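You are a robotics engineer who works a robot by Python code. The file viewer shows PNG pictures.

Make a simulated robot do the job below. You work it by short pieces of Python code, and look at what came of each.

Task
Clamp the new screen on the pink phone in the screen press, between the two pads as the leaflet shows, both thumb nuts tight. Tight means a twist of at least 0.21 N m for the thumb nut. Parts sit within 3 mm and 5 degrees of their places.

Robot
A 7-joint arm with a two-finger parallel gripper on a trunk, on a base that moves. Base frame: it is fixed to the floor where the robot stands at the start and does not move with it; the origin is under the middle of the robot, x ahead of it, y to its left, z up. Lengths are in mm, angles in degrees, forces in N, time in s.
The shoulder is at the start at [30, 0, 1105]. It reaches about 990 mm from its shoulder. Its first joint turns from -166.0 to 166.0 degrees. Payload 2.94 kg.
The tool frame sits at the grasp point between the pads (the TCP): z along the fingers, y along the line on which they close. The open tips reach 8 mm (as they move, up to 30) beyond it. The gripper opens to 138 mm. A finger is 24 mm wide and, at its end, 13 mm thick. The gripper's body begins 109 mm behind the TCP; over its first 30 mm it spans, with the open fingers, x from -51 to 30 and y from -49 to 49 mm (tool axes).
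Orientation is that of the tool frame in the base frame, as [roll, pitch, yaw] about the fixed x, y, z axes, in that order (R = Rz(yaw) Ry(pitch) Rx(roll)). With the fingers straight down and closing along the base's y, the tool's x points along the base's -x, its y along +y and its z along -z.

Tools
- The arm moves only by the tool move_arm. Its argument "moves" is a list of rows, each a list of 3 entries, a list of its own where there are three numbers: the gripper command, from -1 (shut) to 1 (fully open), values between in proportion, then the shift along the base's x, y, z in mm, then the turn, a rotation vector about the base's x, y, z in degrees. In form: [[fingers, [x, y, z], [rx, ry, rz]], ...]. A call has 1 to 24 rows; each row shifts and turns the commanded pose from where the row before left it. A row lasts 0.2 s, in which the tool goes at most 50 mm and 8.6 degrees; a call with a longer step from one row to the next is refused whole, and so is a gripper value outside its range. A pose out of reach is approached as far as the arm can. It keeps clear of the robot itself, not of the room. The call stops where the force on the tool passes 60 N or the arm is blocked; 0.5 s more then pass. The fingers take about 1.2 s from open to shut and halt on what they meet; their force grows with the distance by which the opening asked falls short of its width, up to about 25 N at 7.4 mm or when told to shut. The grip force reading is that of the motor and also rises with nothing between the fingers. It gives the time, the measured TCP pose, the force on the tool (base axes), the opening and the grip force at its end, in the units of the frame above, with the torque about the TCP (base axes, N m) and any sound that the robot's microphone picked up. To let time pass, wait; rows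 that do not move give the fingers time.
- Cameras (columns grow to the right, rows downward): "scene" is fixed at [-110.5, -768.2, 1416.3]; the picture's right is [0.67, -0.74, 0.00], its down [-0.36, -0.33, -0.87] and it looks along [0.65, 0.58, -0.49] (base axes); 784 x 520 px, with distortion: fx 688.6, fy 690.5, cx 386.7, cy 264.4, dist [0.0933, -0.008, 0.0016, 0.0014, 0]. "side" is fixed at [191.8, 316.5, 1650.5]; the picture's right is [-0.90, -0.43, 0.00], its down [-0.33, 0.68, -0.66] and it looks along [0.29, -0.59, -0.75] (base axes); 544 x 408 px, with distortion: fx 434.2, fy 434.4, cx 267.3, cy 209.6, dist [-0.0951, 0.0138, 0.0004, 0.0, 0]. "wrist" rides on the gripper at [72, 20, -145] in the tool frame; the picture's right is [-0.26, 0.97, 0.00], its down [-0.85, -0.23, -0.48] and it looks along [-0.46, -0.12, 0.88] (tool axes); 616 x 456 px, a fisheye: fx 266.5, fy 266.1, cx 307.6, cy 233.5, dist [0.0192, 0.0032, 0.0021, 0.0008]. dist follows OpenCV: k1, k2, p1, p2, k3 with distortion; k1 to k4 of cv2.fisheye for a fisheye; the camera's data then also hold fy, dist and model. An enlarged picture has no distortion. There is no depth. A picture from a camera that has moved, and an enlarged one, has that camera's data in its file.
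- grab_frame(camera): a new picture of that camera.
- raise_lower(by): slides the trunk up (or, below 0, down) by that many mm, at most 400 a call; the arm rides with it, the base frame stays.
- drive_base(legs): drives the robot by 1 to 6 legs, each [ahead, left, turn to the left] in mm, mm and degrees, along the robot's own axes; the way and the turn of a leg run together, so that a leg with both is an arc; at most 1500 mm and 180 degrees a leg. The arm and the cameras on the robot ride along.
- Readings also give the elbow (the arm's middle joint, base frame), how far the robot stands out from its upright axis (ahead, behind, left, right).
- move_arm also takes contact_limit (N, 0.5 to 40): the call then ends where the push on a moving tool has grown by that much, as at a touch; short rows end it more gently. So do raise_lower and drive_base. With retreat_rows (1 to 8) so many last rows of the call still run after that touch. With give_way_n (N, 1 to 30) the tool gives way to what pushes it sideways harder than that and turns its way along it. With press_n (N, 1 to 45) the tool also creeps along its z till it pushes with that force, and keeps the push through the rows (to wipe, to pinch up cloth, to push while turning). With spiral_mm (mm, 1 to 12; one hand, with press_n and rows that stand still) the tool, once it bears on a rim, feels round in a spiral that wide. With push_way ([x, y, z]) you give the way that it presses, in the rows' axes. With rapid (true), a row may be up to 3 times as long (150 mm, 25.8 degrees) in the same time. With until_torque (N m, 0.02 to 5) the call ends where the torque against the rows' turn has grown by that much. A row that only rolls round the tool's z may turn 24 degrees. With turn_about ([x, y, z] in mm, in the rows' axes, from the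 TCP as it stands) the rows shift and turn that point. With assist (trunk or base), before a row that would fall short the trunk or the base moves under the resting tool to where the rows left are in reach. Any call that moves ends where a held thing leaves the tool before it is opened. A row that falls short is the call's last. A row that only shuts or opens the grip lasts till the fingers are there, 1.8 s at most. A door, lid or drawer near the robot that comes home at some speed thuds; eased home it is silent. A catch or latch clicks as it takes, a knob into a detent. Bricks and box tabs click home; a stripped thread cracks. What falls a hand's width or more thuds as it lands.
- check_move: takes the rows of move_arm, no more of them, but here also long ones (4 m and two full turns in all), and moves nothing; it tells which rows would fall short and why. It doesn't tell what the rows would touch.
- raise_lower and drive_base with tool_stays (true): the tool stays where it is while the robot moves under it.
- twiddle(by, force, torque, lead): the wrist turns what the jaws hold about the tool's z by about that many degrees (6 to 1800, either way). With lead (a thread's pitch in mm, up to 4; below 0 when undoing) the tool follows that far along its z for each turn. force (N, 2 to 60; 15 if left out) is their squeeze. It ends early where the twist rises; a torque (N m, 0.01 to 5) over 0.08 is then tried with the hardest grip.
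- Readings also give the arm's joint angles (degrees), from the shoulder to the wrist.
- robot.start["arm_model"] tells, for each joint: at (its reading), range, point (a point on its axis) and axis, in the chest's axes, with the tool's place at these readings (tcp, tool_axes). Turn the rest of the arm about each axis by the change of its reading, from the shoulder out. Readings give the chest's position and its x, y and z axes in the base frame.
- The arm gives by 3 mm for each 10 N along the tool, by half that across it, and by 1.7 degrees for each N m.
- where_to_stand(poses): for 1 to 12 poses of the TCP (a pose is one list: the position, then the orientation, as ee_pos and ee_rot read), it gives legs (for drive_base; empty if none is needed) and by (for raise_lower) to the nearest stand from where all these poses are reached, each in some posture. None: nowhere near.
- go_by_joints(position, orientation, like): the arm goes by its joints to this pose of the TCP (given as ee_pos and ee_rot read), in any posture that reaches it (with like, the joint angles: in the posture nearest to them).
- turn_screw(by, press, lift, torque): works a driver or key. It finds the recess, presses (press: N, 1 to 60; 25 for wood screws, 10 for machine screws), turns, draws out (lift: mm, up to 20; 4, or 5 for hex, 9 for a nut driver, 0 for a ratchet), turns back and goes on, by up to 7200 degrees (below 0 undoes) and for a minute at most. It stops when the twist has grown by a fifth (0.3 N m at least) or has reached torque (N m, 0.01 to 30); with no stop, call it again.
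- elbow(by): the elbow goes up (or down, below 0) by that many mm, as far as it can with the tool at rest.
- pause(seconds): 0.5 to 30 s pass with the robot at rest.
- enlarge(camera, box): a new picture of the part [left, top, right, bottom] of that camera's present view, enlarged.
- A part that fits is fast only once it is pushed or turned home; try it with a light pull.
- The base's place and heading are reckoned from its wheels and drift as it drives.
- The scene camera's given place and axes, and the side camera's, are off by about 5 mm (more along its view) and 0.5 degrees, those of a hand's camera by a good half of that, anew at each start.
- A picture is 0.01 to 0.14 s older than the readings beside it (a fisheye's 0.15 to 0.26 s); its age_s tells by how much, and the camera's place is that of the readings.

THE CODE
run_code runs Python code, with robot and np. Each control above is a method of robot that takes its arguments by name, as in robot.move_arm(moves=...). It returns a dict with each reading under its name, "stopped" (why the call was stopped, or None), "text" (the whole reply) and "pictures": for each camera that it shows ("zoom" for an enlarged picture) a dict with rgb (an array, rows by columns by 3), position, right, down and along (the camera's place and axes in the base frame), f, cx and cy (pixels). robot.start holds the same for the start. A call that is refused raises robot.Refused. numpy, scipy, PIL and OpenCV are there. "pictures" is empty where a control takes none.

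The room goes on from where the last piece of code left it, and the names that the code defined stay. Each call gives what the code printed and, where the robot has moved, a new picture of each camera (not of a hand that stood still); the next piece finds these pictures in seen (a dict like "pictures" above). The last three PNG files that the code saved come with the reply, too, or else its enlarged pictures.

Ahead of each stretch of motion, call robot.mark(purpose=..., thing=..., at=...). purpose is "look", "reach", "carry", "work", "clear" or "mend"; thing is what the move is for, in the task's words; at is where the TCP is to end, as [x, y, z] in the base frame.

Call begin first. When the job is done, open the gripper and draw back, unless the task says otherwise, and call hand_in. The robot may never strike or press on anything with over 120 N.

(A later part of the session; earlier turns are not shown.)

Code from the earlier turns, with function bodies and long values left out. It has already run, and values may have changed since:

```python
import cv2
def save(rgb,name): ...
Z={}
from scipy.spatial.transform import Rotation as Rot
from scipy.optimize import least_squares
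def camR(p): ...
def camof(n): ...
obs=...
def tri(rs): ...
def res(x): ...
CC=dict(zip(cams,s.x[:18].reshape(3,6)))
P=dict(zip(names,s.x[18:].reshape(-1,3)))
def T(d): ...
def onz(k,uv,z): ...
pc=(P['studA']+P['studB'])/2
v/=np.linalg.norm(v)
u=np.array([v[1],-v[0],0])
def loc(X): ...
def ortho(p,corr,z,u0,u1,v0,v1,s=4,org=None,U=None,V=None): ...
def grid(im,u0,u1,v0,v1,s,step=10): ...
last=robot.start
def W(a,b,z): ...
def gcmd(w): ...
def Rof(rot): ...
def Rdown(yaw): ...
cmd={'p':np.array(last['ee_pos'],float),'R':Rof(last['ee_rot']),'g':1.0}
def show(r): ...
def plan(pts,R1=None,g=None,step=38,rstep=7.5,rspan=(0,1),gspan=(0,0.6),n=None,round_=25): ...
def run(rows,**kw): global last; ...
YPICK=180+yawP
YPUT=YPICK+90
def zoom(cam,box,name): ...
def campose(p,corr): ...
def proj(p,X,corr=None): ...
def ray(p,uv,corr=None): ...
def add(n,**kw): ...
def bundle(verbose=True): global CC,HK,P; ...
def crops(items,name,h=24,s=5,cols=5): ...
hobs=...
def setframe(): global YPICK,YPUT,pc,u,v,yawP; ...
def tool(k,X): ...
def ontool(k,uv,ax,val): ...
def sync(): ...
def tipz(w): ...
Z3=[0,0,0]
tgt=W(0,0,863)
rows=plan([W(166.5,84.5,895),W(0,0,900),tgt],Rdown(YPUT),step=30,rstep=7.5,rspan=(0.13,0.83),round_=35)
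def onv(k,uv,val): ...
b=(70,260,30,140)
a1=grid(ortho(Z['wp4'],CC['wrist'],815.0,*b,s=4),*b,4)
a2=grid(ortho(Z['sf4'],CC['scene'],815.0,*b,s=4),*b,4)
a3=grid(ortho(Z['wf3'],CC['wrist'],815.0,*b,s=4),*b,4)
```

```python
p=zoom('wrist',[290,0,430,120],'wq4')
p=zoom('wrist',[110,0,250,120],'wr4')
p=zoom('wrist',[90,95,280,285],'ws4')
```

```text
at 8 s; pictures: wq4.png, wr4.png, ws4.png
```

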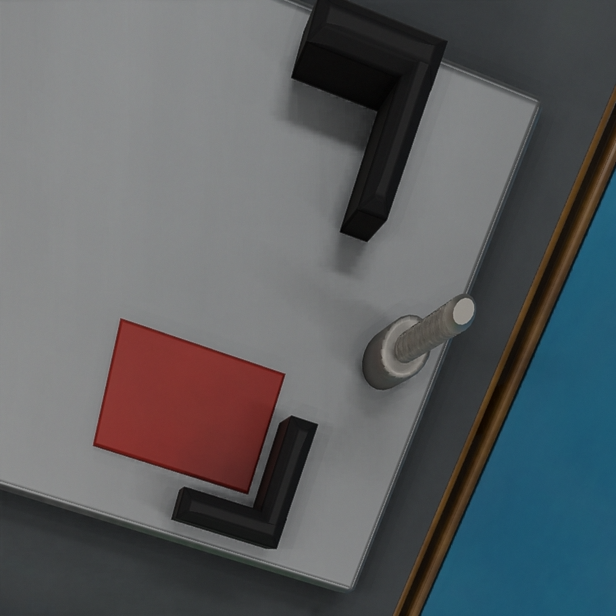

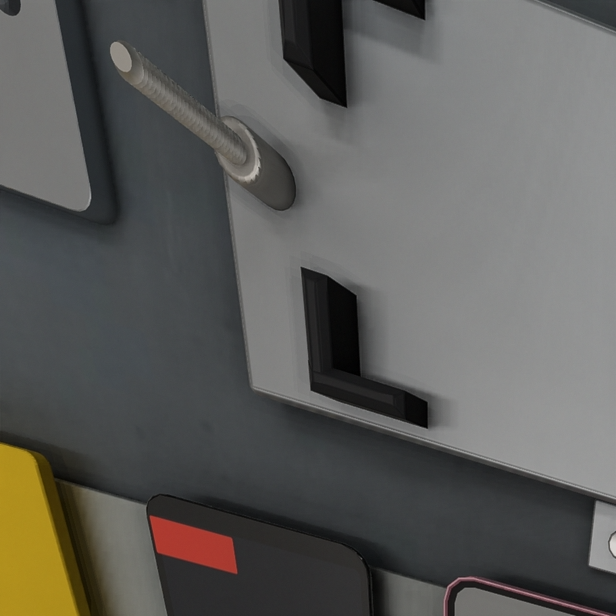

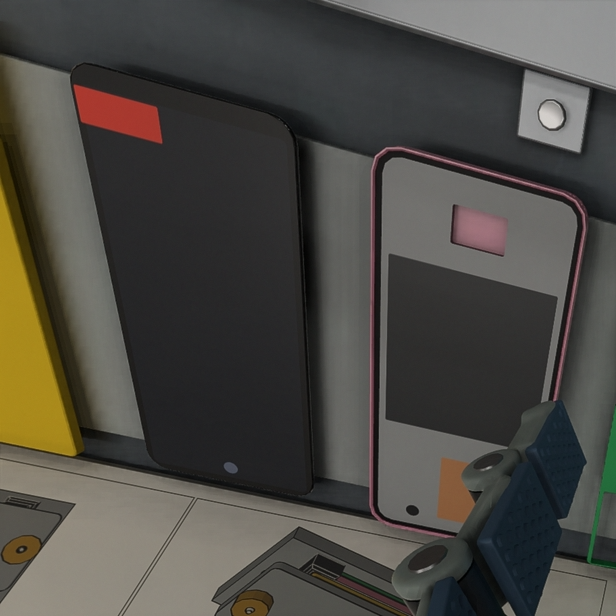

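```python
add('studA',wq4=(463,311),sp4=(247.5,77)); add('studB',wr4=(121,56),sp4=(472,314))
add('red1',wq4=(285,374)); add('red2',wq4=(121,319.5)); add('red3',wq4=(94,445.5)); add('red4',wq4=(248.5,493),wa1=(502.5,316.5))
add('tabF',ws4=(551,115.5),wp4=(230.5,145))
add('phcam',ws4=(412,510.5)); add('sccam',ws4=(231,468))
add('bat2',ws4=(389.5,253.5),wf3=None); del obs['bat2']['wf3']
add('bat1',ws4=(557,297),wf3=(70,346),sf3=(354,413)); add('bat3',ws4=(386,418),wf3=(11,553),sf3=(688,447)); add('bat2',sf3=(470,517)); add('bat4',sf3=(570,350))
add('tab1',ws4=(160,107),wr4=(234,538),sr=(312,312.5),dr=(374.5,183),wr=(212.5,229.5)); add('tab2',ws4=(162.5,143.5),wr4=(238,574),wr=(211.5,242.5))
del obs['tab1']['sr'],obs['tab1']['dr']
hobs['kn']+=[(+1,'wp4',(467,345)),(-1,'wp4',(181,415)),(-1,'ws4',(487,461)),(+1,'sf4',(121,33)),(-1,'sf4',(415,108))]
items=[(k,uv) for n in ['studA','studB','red1','red2','red3','red4','tabF','phcam','sccam','bat1','bat2','bat3','bat4'] for k,uv in obs[n].items()]+[(k,uv) for s_,k,uv in hobs['kn'][-5:]]
print(len(items))
crops(items[:40],'c.png',h=15,s=5,cols=8);crops(items[40:],'c2.png',h=15,s=5,cols=8)
bundle();setframe()
```

```text
72
nut1 [ 492.13 -391.62  815.66] {}
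nut2 [ 568.41 -555.84  815.68] {}
holeA [ 414.27 -205.91  808.91] {}
holeB [ 350.39 -403.6   808.86] {}
studB [ 451.14 -148.5   857.58] {'wc1': [-1.2, -0.3]}
studA [511.97  50.37 857.26] {'wc1': [0.3, 1.0]}
tabF [540.71 -66.99 806.8 ] {}
tabN [422.01 -31.2  806.96] {}
phcam [ 698.7  -153.42  818.19] {}
sccam [ 675.46 -234.18  813.6 ] {}
red1 [513.86  25.59 815.22] {}
red2 [501.81 -14.1  815.46] {}
red3 [526.21 -21.65 815.25] {'dp': [-1.4, 0.3], 'wq4': [-0.2, -1.0]}
baseFB [ 494.17 -174.6   814.11] {}
baseNB [ 400.65 -146.76  814.26] {}
bat1 [601.78 -71.26 818.37] {'wb1': [-1.0, -0.3], 'df1': [-0.6, 1.6]}
bat2 [ 583.43 -131.83  818.17] {'sr': [1.5, 0.3], 'dr': [-0.5, -1.9], 'sf3': [-1.3, 0.2]}
bat3 [ 650.6  -152.54  818.53] {'dr': [0.5, -1.1], 'ws4': [-1.0, 0.6], 'sf3': [-1.6, 1.3]}
bat4 [669.53 -92.57 818.56] {'sr': [1.0, -0.6]}
gwin [699.71 -35.22 815.33] {'wf1': [-1.1, -0.4]}
gwin2 [691.49 -60.91 815.42] {}
red4 [538.46  17.94 816.6 ] {}
tab1 [ 533.29 -200.34  812.86] {}
tab2 [ 544.22 -203.33  814.17] {}
kn 1 sf1 [1.16 0.16]
kn -1 sf1 [1.63 0.82]
kn 1 df1 [1.5 0.1]
kn -1 df1 [ 2.64 -0.31]
kn 1 wf1 [1.15 2.45]
kn -1 wf1 [0.88 0.65]
kn -1 wb1 [1.2  1.01]
kn 1 sf0 [ 0.81 -0.7 ]
kn -1 sf0 [-0.93  0.62]
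kn 1 wp [ 0.29 -0.42]
kn 1 wp4 [-2.13 -1.66]
kn -1 wp4 [-1.21 -1.17]
kn -1 ws4 [-0.49 -1.59]
kn 1 sf4 [-0.89 -0.49]
kn -1 sf4 [-0.21 -1.27]
{'scene': array([-2.81,  2.91, -5.48,  0.12, -0.14,  0.29]), 'side': array([ 0.04, -4.86, -4.55,  0.03, -0.16, -0.01]), 'wrist': array([-0.35, -1.43,  1.14, -0.04,  0.24, -0.04])} 12.691007866685169 {69: array([ 48.36, -12.1 ]), 88: array([ 57.94, -14.51]), 138: array([ 82.31, -29.42])}
{(np.float64(258.7), np.float64(-240.3), np.float64(1150.1)): array([ 0.09,  0.02, -0.07,  0.05,  0.03, -0.05]), (np.float64(624.2), np.float64(-25.7), np.float64(896.8)): array([-0.14, -0.11, -0.24,  0.01, -0.11,  0.19]), (np.float64(662.2), np.float64(-15.9), np.float64(865.8)): array([-0.37,  0.41,  0.07, -0.06,  0.12, -0.2 ]), (np.float64(666.8), np.float64(-17.7), np.float64(836.7)): array([ 0.53, -0.25,  0.2 , -0.03,  0.  ,  0.07])}
stud gap 207.9636302283096
[481.56 -49.07 857.42] -17.008062806605277
at 8 s; pictures: c.png, c2.png
```

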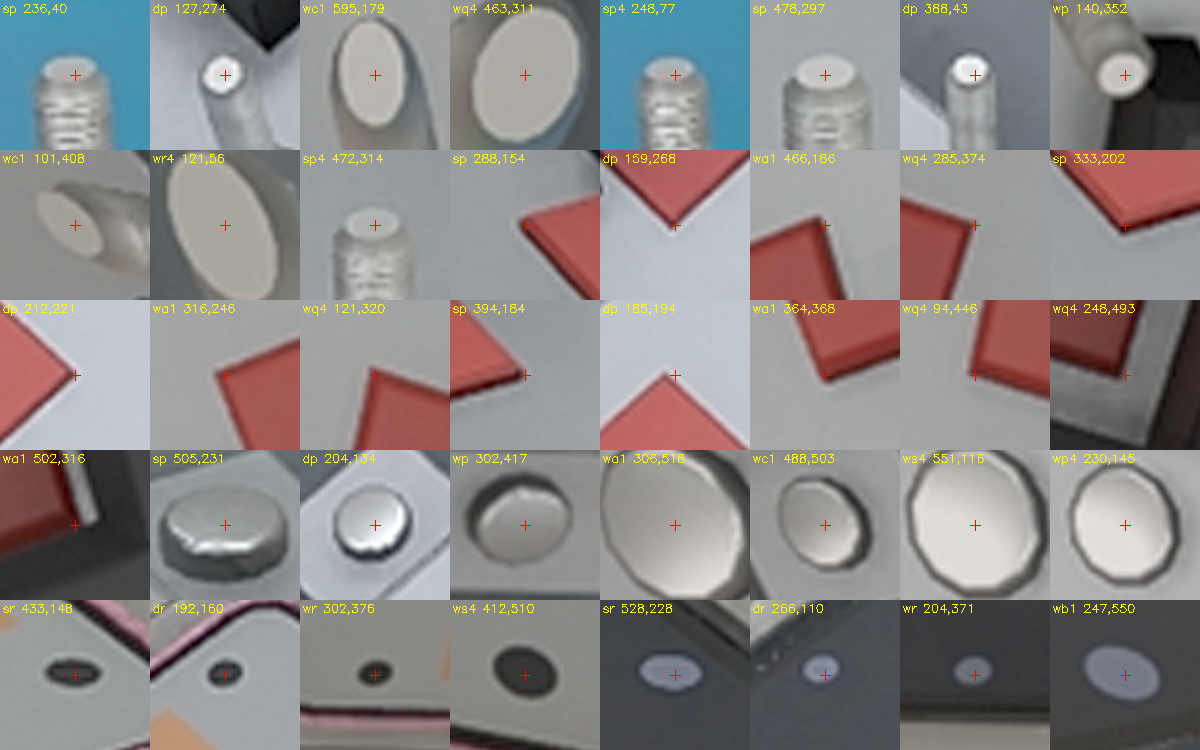

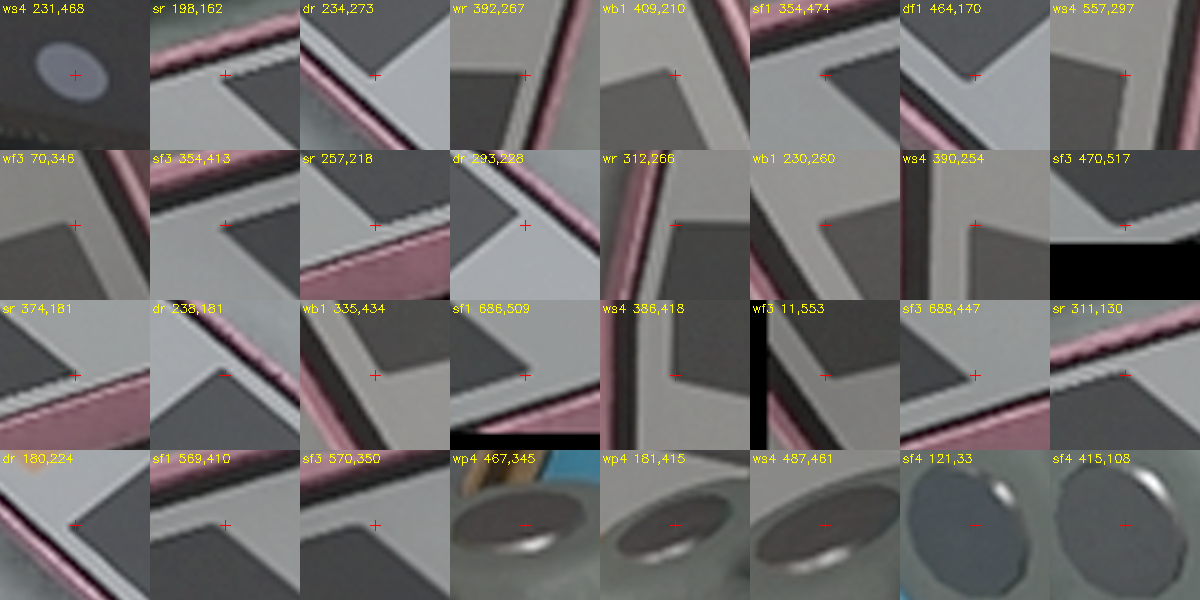

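```python
def rectfit(k,z,b,fn,s=5):
    im=ortho(Z[k],CC[camof(k)],z,*b,s=s);m=fn(im.astype(float)).astype(np.uint8)
    m=cv2.morphologyEx(m,cv2.MORPH_OPEN,np.ones((3,3),np.uint8))
    n,l,st,_=cv2.connectedComponentsWithStats(m);m=(l==1+np.argmax(st[1:,4]))
    yy,xx=np.nonzero(m);pts=np.c_[b[1]-yy/s,b[3]-xx/s].astype(np.float32)
    (a,c),(w,h),ang=cv2.minAreaRect(pts)
    while ang>45: ang-=90;w,h=h,w
    while ang<-45: ang+=90;w,h=h,w
    print(k,'centre',round(a,2),round(c,2),'size',round(w+1/s,2),round(h+1/s,2),'ang',round(ang,2));return a,c,ang
green=lambda im:(im[...,1]>1.35*im[...,0])&(im[...,1]>1.25*im[...,2])&(im[...,1]>50)
for k in ['wf1','wf2','wf3','wp4','sf4']: rectfit(k,815.3,(70,260,30,140),green)
for n in P: print(n,loc(P[n]))
```

```text
wf1 centre 166.97 85.09 size 165.94 76.68 ang 0.26
wf2 centre 166.04 84.41 size 165.71 76.49 ang 0.24
wf3 centre 165.3 83.4 size 165.6 76.6 ang -0.0
wp4 centre 166.32 82.68 size 165.83 76.78 ang 2.09
sf4 centre 165.63 81.33 size 168.73 81.89 ang 2.39
nut1 [ 110.31 -324.48  815.66]
nut2 [ 231.29 -459.2   815.68]
holeA [ -18.47 -169.66  808.91]
holeB [ -21.72 -377.39  808.86]
studB [  -0.   -103.98  857.58]
studA [  0.   103.98 857.26]
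tabF [ 61.81   0.16 806.8 ]
tabN [-62.17  -0.33 806.96]
phcam [238.17 -36.28 818.19]
sccam [ 239.57 -120.3   813.6 ]
red1 [  9.05  80.84 815.22]
red2 [  9.14  39.36 815.46]
red3 [ 34.68  39.28 815.25]
baseFB [  48.79 -116.35  814.11]
baseNB [ -48.79 -117.09  814.26]
bat1 [121.46  13.94 818.37]
bat2 [121.63 -49.35 818.17]
bat3 [191.91 -49.51 818.53]
bat4 [192.48  13.38 818.56]
gwin [204.57  77.05 815.33]
gwin2 [204.21  50.08 815.42]
red4 [ 34.82  80.72 816.6 ]
tab1 [  93.72 -129.52  812.86]
tab2 [ 105.05 -129.18  814.17]
at 8 s; pictures: none, as the robot has not moved
```

```python
tgt=W(166.2,83.2,832.8)
rows=plan([W(166.2,83.2,872),tgt],Rdown(YPICK+2.0),gcmd(86),step=18,rspan=(0,0.6),gspan=(0,0.4),round_=20)
robot.mark(purpose='mend',thing='green pad',at=tgt.tolist())
r=run(rows)
p=zoom('wrist',[190,50,420,310],'wf5')
rectfit('wf5',815.3,(70,260,30,140),green)
```

```text
{'stopped': None, 'time_s': 9.6, 'ee_pos': [667.4, -18.5, 833.6], 'ee_rot': [-179.7, 0.0, 165.3], 'wrist_force': [-0.4, 0.0, 0.1], 'wrist_torque': [0.02, 0.0, 0.02], 'grip_width': 85.6, 'grip_force': 0.2, 'joint angles': [7.0, 58.7, 10.6, 64.3, -10.9, 58.0, 19.1]} loc [168.77  83.59 833.6 ]
cmd [664.82 -18.12 832.8 ] err [ 2.58 -0.38  0.8 ]
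wf5 centre 167.06 83.94 size 166.58 76.97 ang 2.41
at 10 s; pictures: scene, wrist, side, wf5.png
```

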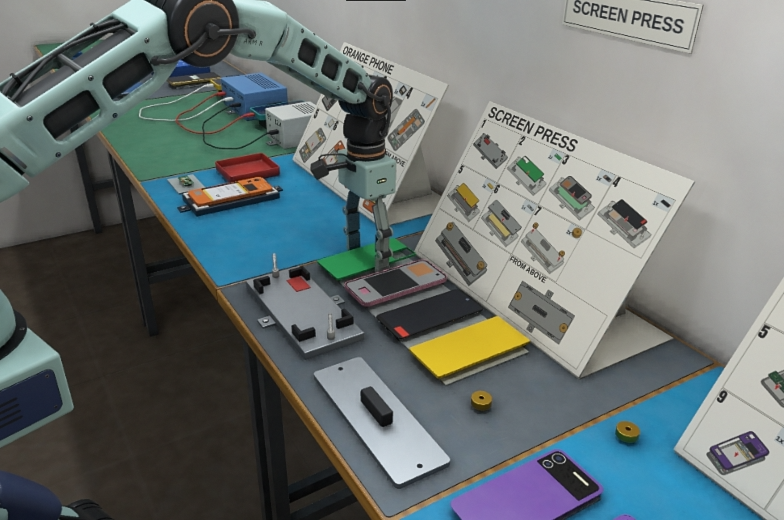

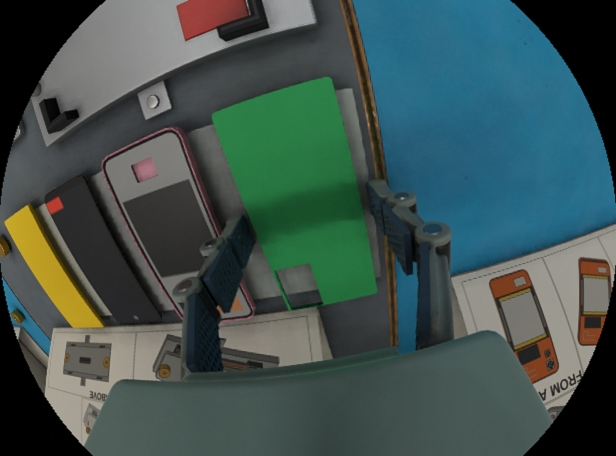

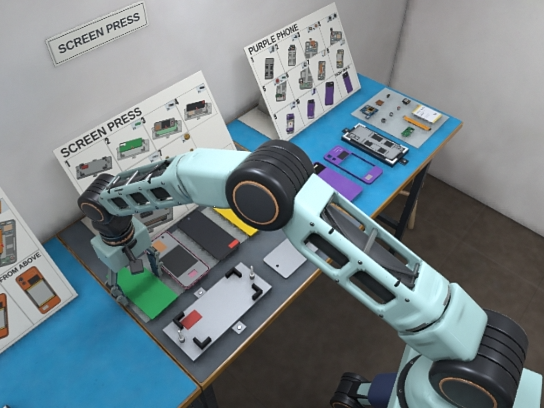

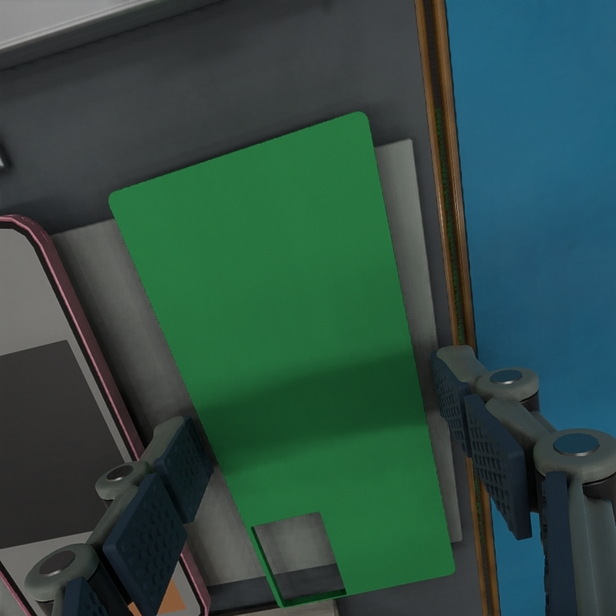

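```python
d=(-1.5*u+[0,0,-0.3])
rows=[[gcmd(81),d.tolist(),Z3],[gcmd(69),Z3,Z3]]
robot.mark(purpose='mend',thing='green pad',at=(np.array(last['ee_pos'])+d).tolist())
r=run(rows)
p=zoom('scene',[305,210,435,297],'sf6')
p=zoom('wrist',[190,50,420,310],'wf6')
rectfit('wf6',815.3,(70,260,30,140),green)
```

```text
{'stopped': None, 'time_s': 10.5, 'ee_pos': [665.5, -17.4, 833.4], 'ee_rot': [-179.7, 0.0, 165.3], 'wrist_force': [0.4, -0.3, -0.4], 'wrist_torque': [-0.03, 0.01, -0.01], 'grip_width': 75.5, 'grip_force': 19.6, 'joint angles': [7.0, 58.4, 10.6, 64.9, -11.0, 57.6, 19.2]} loc [166.64  84.09 833.4 ]
cmd [663.39 -17.68 832.5 ] err [2.11 0.28 0.9 ]
wf6 centre 166.61 82.99 size 168.42 77.63 ang 2.41
at 11 s; pictures: scene, wrist, side, sf6.png, wf6.png
```

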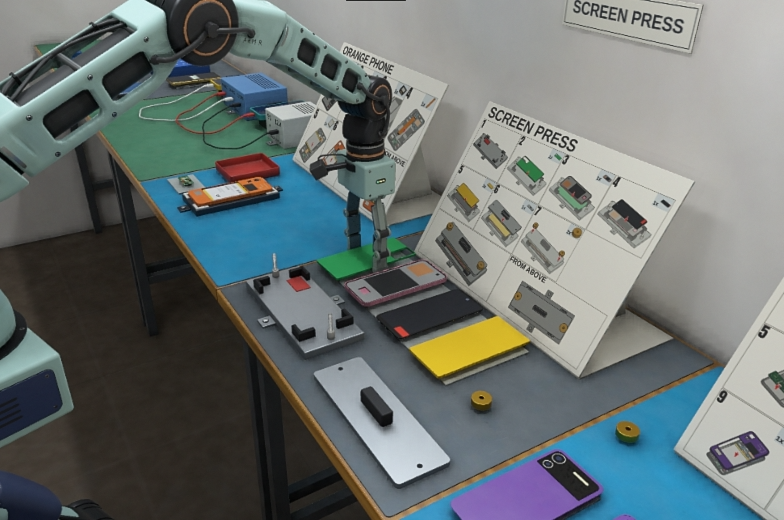

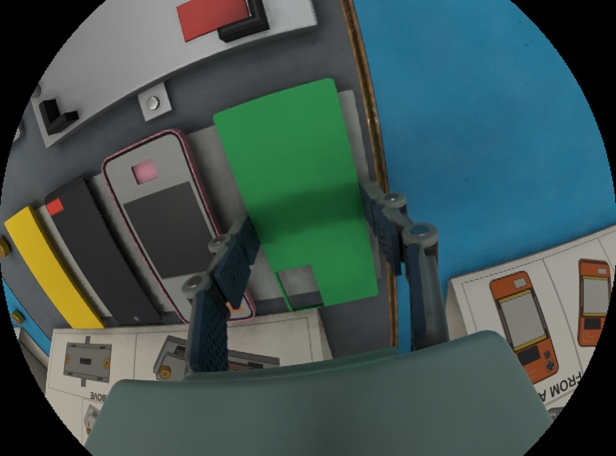

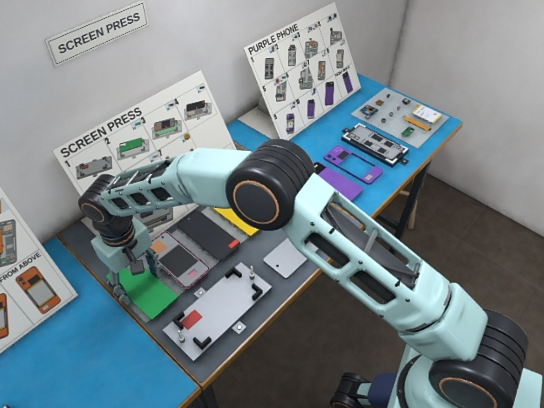

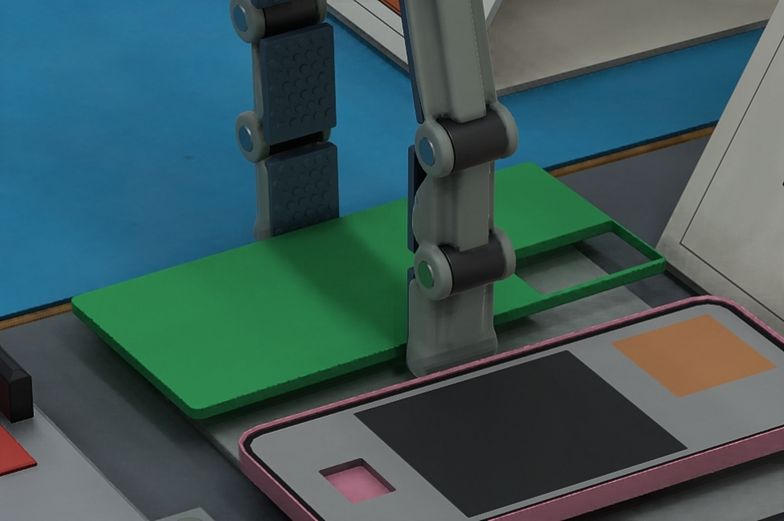

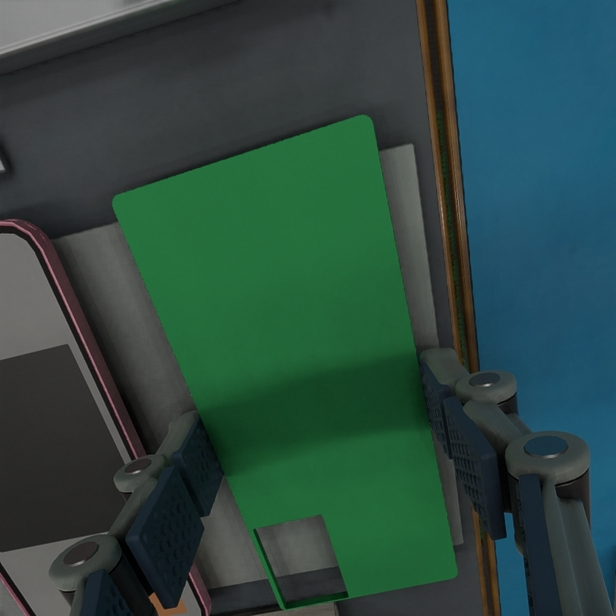

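```python
tgt=W(0,0,860)
rows=plan([W(164.6,83.2,893),W(0,0,897),tgt],Rdown(YPUT),step=26,rstep=7.0,rspan=(0.2,0.85),round_=30)
print(len(rows),robot.check_move(moves=rows)['text'])
robot.mark(purpose='carry',thing='green pad',at=tgt.tolist())
r=run(rows)
p=zoom('scene',[235,235,385,365],'sp7')
p=zoom('side',[155,255,285,368],'dp7')
p=zoom('wrist',[170,50,430,340],'wp7')
```

```text
20 every row is in reach
{'stopped': None, 'time_s': 14.9, 'ee_pos': [481.0, -49.4, 861.3], 'ee_rot': [180.0, 0.1, -106.7], 'wrist_force': [-0.2, -0.6, -1.1], 'wrist_torque': [-0.02, -0.02, 0.03], 'grip_width': 75.5, 'grip_force': 20.2, 'joint angles': [31.0, 35.2, 30.5, 111.8, -26.8, 39.9, -57.3]} loc [ -0.43  -0.48 861.3 ]
cmd [481.56 -49.07 860.  ] err [-0.56 -0.33  1.3 ]
at 15 s; pictures: scene, wrist, side, sp7.png, dp7.png, wp7.png
```

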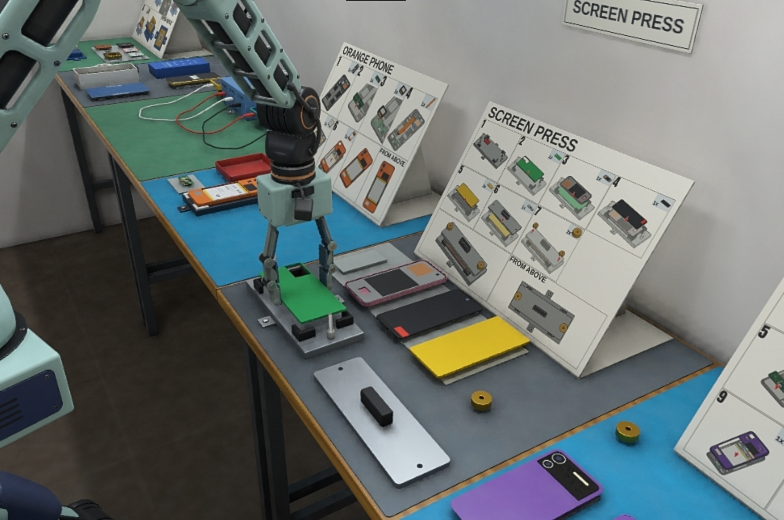

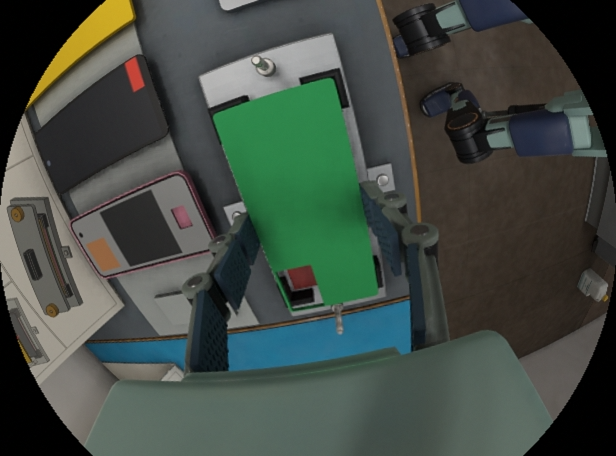

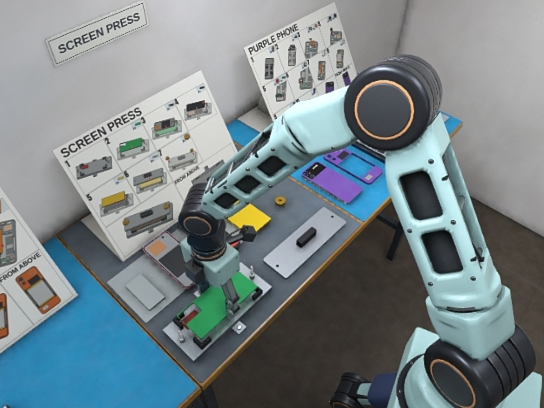

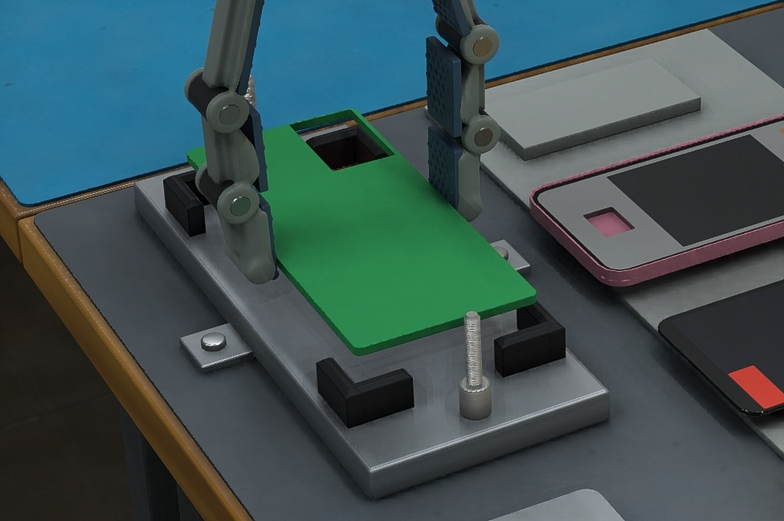

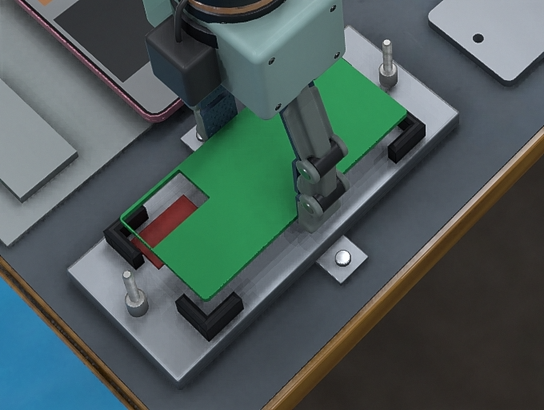

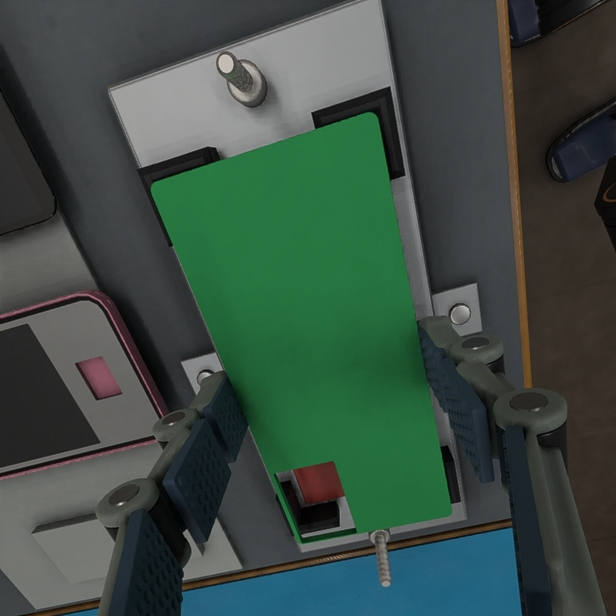

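```python
from scipy.ndimage import map_coordinates
CK={}
def corr(k): return CK.get(k,CC[camof(k)])
def reloc(k,d,share=()):
    c0=CC[camof(k)]
    def res(x):
        r=[(proj(Z[k],P[n],c0+x)-uv)/0.7 for n,uv in d.items()]
        return np.r_[np.ravel(r),x[:3]/1.0,x[3:]/0.25]
    s=least_squares(res,np.zeros(6),loss='soft_l1',f_scale=2);CK[k]=c0+s.x
    for q in share: CK[q]=CK[k]
    print('reloc',k,s.x,{n:np.round(proj(Z[k],P[n],CK[k])-uv,1).tolist() for n,uv in d.items()})
def L2W(q):
    q=np.asarray(q,float);return np.array([pc[0],pc[1],0])+q[...,0:1]*u+q[...,1:2]*v+q[...,2:3]*np.array([0,0,1.])
def objW(x,q): return L2W(Rot.from_euler('xyz',x[3:6],degrees=True).apply(q)+x[:3])
def boxfit(ks,x0,dims,score,free=(0,1,2,3,4,5),freedim=False,win=(7,4,3),m=6,prior=(5,5,3,1.5,1.5,3),draw='fit.png'):
    x=np.r_[x0,dims[:2]].astype(float);xp=x.copy();th=dims[2]
    idx=list(free)+([6,7] if freedim else [])
    for wn in win:
        S=[]
        for k in ks:
            sc=score(Z[k]['rgb'].astype(float));cpos=campose(Z[k],corr(k))[1]
            for ax,sg in ((0,1),(0,-1),(1,1),(1,-1)):
                nrm=np.zeros(3);nrm[ax]=sg;hl=x[7-ax]/2-m
                mid=nrm*x[6+ax]/2;vis=(cpos-objW(x,mid))@(objW(x,mid+nrm)-objW(x,mid))>0
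                for t in np.linspace(-hl,hl,int(hl/2)):
                    q=mid.copy();q[1-ax]=t;q[2]=-th if vis else 0;e=np.zeros(3);e[1-ax]=1
                    a=proj(Z[k],objW(x,q),corr(k));tg=proj(Z[k],objW(x,q+e),corr(k))-a;tg/=np.linalg.norm(tg);nn=np.array([tg[1],-tg[0]])
                    if (a-proj(Z[k],objW(x,np.zeros(3)),corr(k)))@nn<0: nn=-nn
                    ss=np.arange(-wn-1,wn+1.01,0.25);pp=a+ss[:,None]*nn
                    if pp.min()<1 or pp[:,0].max()>sc.shape[1]-2 or pp[:,1].max()>sc.shape[0]-2: continue
                    f=np.mean([map_coordinates(sc,[pp[:,1]+j*tg[1],pp[:,0]+j*tg[0]],order=1) for j in (-1,0,1)],0)
                    if f[:3].mean()<0.6 or f[-3:].mean()>0.4: continue
                    lv=(f[:3].mean()+f[-3:].mean())/2;i=np.nonzero(f>lv)[0][-1]
                    s0=ss[i]+0.25*(f[i]-lv)/(f[i]-f[i+1]+1e-9)
                    S.append((k,ax,sg,t,q[2],a+s0*nn,nn))
        def res(y,raw=False):
            xx=x.copy();xx[idx]=y;r=[]
            for k in ks:
                Sk=[s for s in S if s[0]==k]
                if not Sk: continue
                Q=np.zeros((len(Sk),3))
                for i,(k_,ax,sg,t,z,pt,nn) in enumerate(Sk): Q[i,ax]=sg*xx[6+ax]/2;Q[i,1-ax]=t;Q[i,2]=z
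                r+=list(((proj(Z[k],objW(xx,Q),corr(k))-np.array([s[5] for s in Sk]))*np.array([s[6] for s in Sk])).sum(1))
            if raw: return np.array(r)
            return np.r_[np.array(r)/1.0,(xx[:6]-xp[:6])/np.array(prior)]
        s=least_squares(res,x[idx],loss='cauchy',f_scale=1.0);x[idx]=s.x
    r=res(x[idx],True);print('fit',x,'n',len(S))
    for k in ks: print('  ',k,{(ax,sg):(sum(1 for s_ in S if s_[:3]==(k,ax,sg)),round(float(np.median([r[i] for i,s_ in enumerate(S) if s_[:3]==(k,ax,sg)])),1)) for ax in (0,1) for sg in (1,-1) if any(s_[:3]==(k,ax,sg) for s_ in S)})
    if draw:
        ims=[]
        for k in ks:
            im=Z[k]['rgb'].copy()
            for s_ in S:
                if s_[0]==k: cv2.circle(im,tuple(np.round(s_[5]).astype(int).tolist()),1,(255,0,255),-1)
            Q=np.array([[1,1,0],[1,-1,0],[-1,-1,0],[-1,1,0]])*np.r_[x[6:8]/2,0]
            cv2.polylines(im,[np.round(proj(Z[k],objW(x,Q),corr(k))*16).astype(np.int32)],True,(255,255,255),1,cv2.LINE_AA,4)
            ims.append(cv2.copyMakeBorder(im,0,616-im.shape[0],0,0,cv2.BORDER_CONSTANT))
        save(np.hstack(ims),draw)
    return x
gscore=lambda im:np.clip((im[...,1]-np.maximum(im[...,0],im[...,2]))/(im[...,1]+15)/0.3,0,1)
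p=zoom('wrist',[190,20,370,200],'wq7')
reloc('wp7',{'studB':(225.5,62.5),'studA':(387,583),'tabN':(460,314),'bat1':(99,444),'bat2':(29,324),'baseFB':(109,89)})
x=boxfit(['wp7','sp7','dp7'],[0,0,843,0,0,0],(76,165.5,4),gscore,freedim=True)
crops([('wp7',q) for q in [(225.5,62.5),(387,583),(460,314),(99,444),(29,324),(109,89)]],'c.png',h=15,s=5,cols=6)
```

```text
reloc wp7 [-0.4   0.28 -1.01 -0.09  0.02 -0.22] {'studB': [0.5, -0.3], 'studA': [-1.1, 0.5], 'tabN': [0.8, -0.2], 'bat1': [1.6, -1.2], 'bat2': [-1.0, 0.0], 'baseFB': [-0.8, 1.1]}
fit [  0.46  -0.98 843.2    0.21   2.5    0.16  77.11 166.26] n 266
   wp7 {(0, 1): (38, -0.2), (0, -1): (38, 0.0), (1, 1): (16, -0.8), (1, -1): (16, -1.6)}
   sp7 {(0, 1): (38, 0.7), (0, -1): (19, -0.5), (1, 1): (10, 0.5), (1, -1): (14, 1.3)}
   dp7 {(0, 1): (23, -0.4), (0, -1): (29, 0.8), (1, 1): (12, 0.2), (1, -1): (13, 1.1)}
at 15 s; pictures: wq7.png, fit.png, c.png
```

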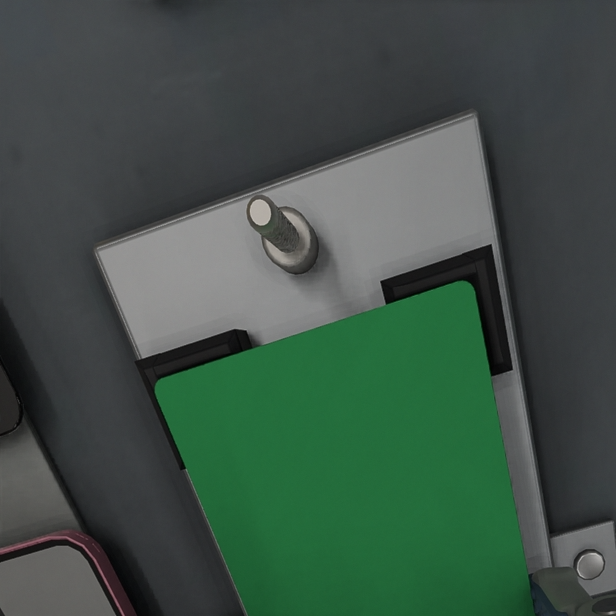

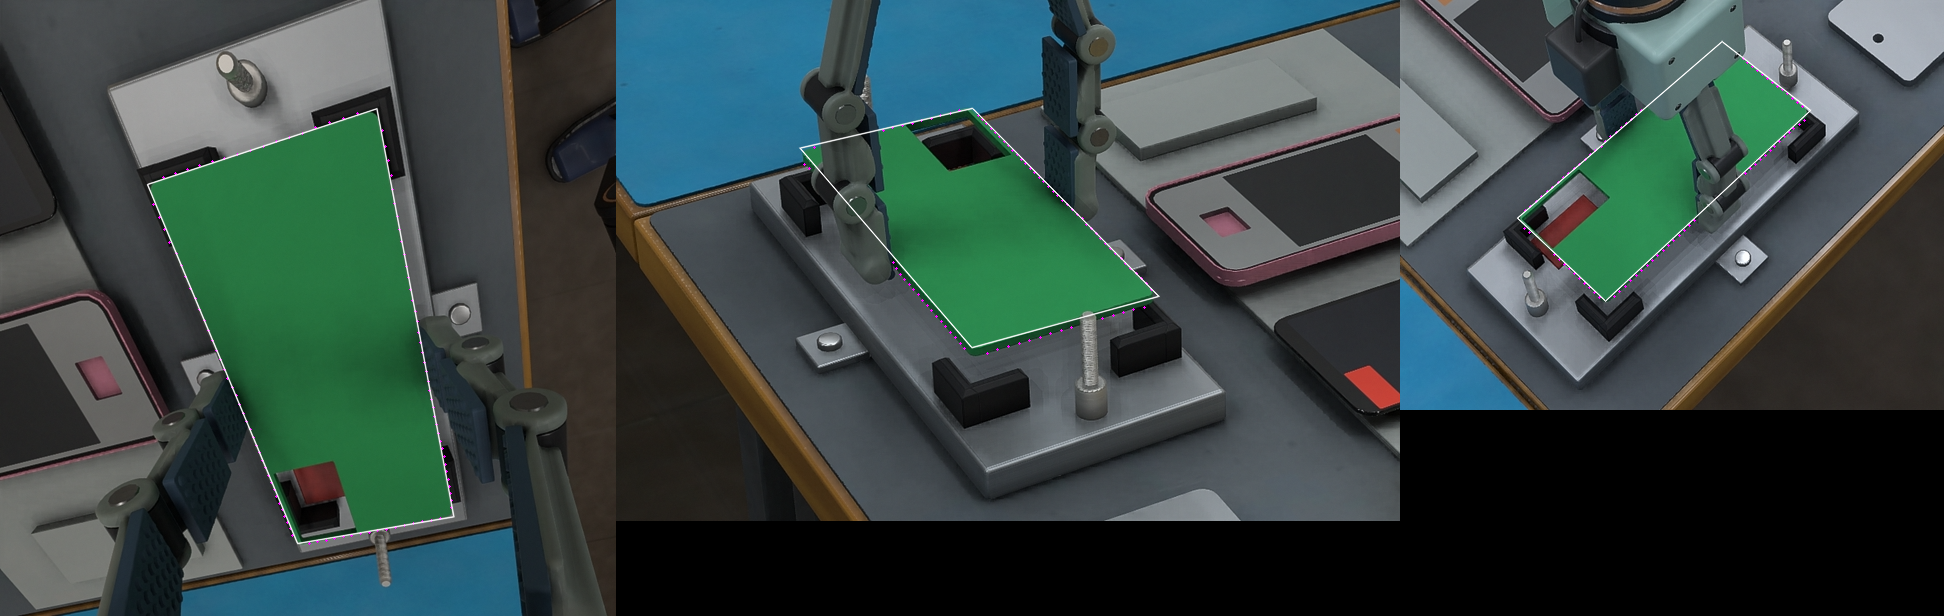

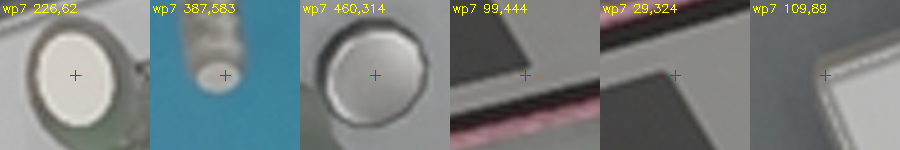

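```python
def rel(du,dv,dz): return du*u+dv*v+np.array([0,0,dz],float)
g=cmd['g']
rows=[[g,rel(-0.4,1.0,-6).tolist(),[0,0,-0.15]]]+[[g,[0,0,-4],Z3]]*3+[[g,[0,0,-1.5],Z3]]*4
robot.mark(purpose='carry',thing='green pad',at=W(0,0,839.5).tolist())
r=run(rows,contact_limit=3)
p=zoom('scene',[235,235,385,365],'sp8')
p=zoom('side',[155,255,285,368],'dp8')
p=zoom('wrist',[170,20,430,340],'wp8')
```

```text
{'stopped': "stopped in row 4: the force on the tool changed by as much as was asked; the commanded pose now lies on the row's line, as far along as the tool got", 'time_s': 16.2, 'ee_pos': [482.0, -47.9, 849.9], 'ee_rot': [180.0, 0.1, -106.7], 'wrist_force': [-0.6, 0.3, -0.6], 'wrist_torque': [0.03, 0.02, 0.04], 'grip_width': 75.5, 'grip_force': 19.2, 'joint angles': [30.0, 36.4, 29.5, 111.9, -27.6, 38.6, -56.5]} loc [  0.08   1.25 849.9 ]
  > stopped in row 4: the force on the tool changed by as much as was asked; the commanded pose now lies on the row's line, as far along as the tool got
cmd [482.  -47.9 849.9] err [0. 0. 0.]
at 16 s; pictures: scene, wrist, side, sp8.png, dp8.png, wp8.png
```

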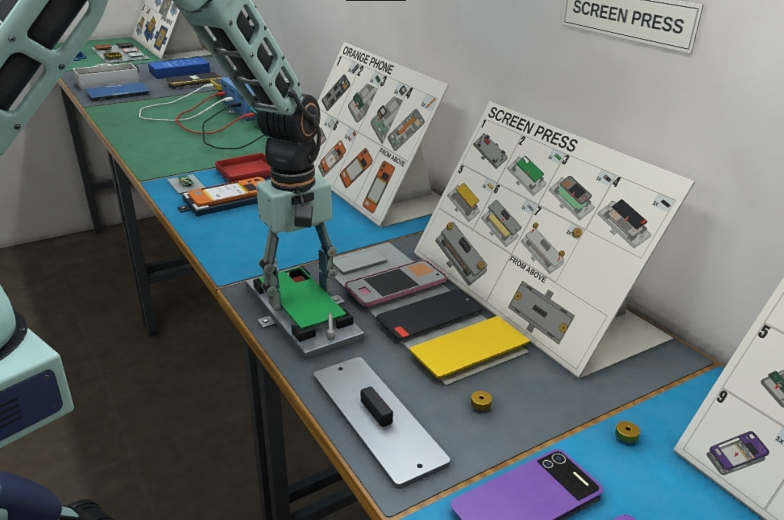

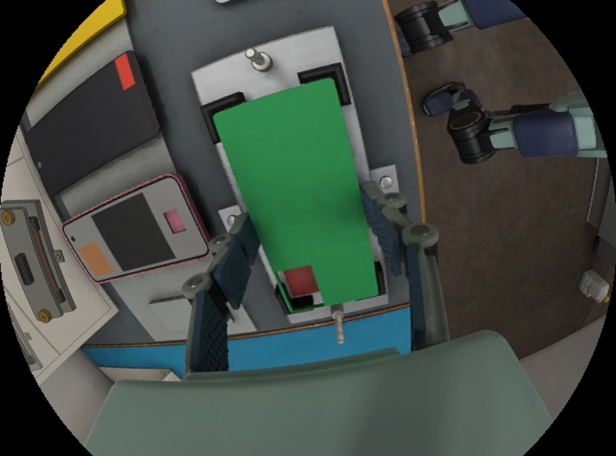

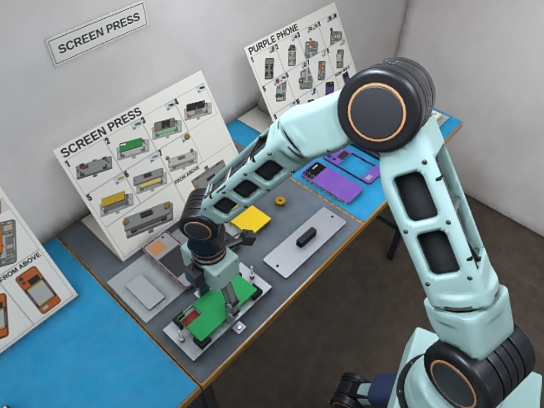

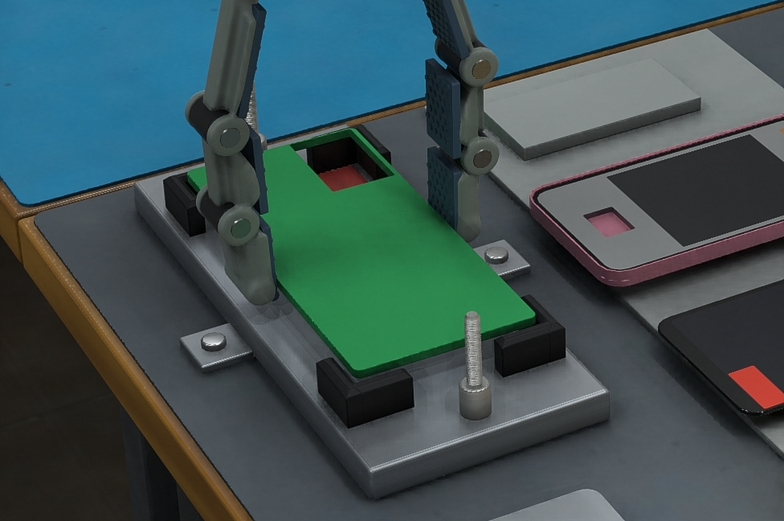

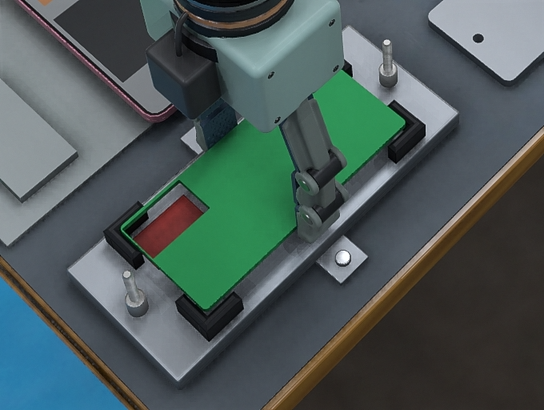

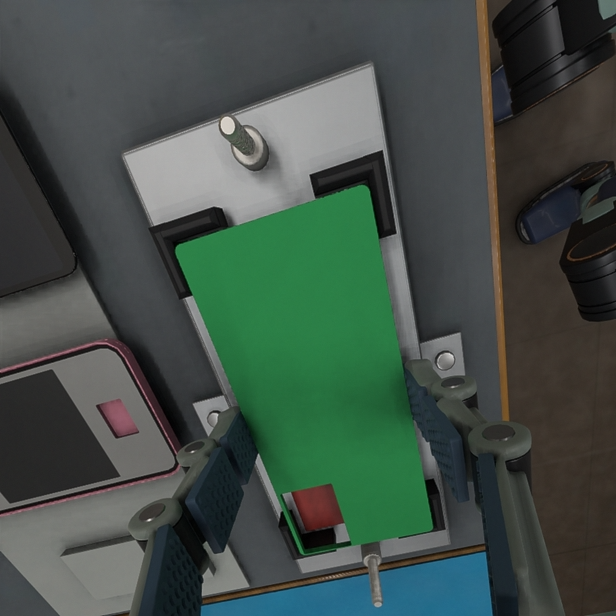

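```python
reloc('wp8',{'studB':(227.5,124),'studA':(378,603),'tabN':(445,360),'bat1':(119,475),'bat2':(54,370),'baseFB':(123,156),'baseNB':(372,65)})
x=boxfit(['wp8','sp8','dp8'],[0,0,832,0,2,0],(76,165.5,4),gscore,freedim=True)
x=boxfit(['sp8','dp8'],[0,0,832,0,2,0],(76,165.5,4),gscore,freedim=True,draw=None)
b=(-55,55,-100,100)
ims=[grid(ortho(Z[k],corr(k),829,*b,s=6),*b,6,step=5) for k in ['wp8','dp8']]
save(np.vstack(ims),'o1.png')
p=zoom('wrist',[190,55,360,140],'wq8')
```

```text
reloc wp8 [ 0.69  1.77 -1.42 -0.25  0.1  -0.13] {'studB': [0.8, 1.4], 'studA': [-0.8, 0.3], 'tabN': [-0.0, 0.3], 'bat1': [1.5, 1.0], 'bat2': [-0.9, -0.6], 'baseFB': [0.1, -0.4], 'baseNB': [-0.4, -1.9]}
fit [  0.03   0.74 833.1    0.33   1.71   0.11  76.5  165.9 ] n 266
   wp8 {(0, 1): (38, 0.1), (0, -1): (38, -0.2), (1, 1): (16, -0.3), (1, -1): (16, -0.2)}
   sp8 {(0, 1): (38, 0.3), (0, -1): (19, -0.2), (1, 1): (10, 0.9), (1, -1): (15, -0.2)}
   dp8 {(0, 1): (23, -0.3), (0, -1): (29, 1.0), (1, 1): (11, -0.0), (1, -1): (13, 1.0)}
fit [  0.33   0.89 832.62   0.23   0.61  -0.02  75.53 165.43] n 155
   sp8 {(0, 1): (38, 0.3), (0, -1): (18, -0.5), (1, 1): (10, -0.1), (1, -1): (13, 0.1)}
   dp8 {(0, 1): (23, -0.3), (0, -1): (30, 0.4), (1, 1): (11, 0.1), (1, -1): (12, 0.0)}
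at 16 s; pictures: fit.png, o1.png, wq8.png
```

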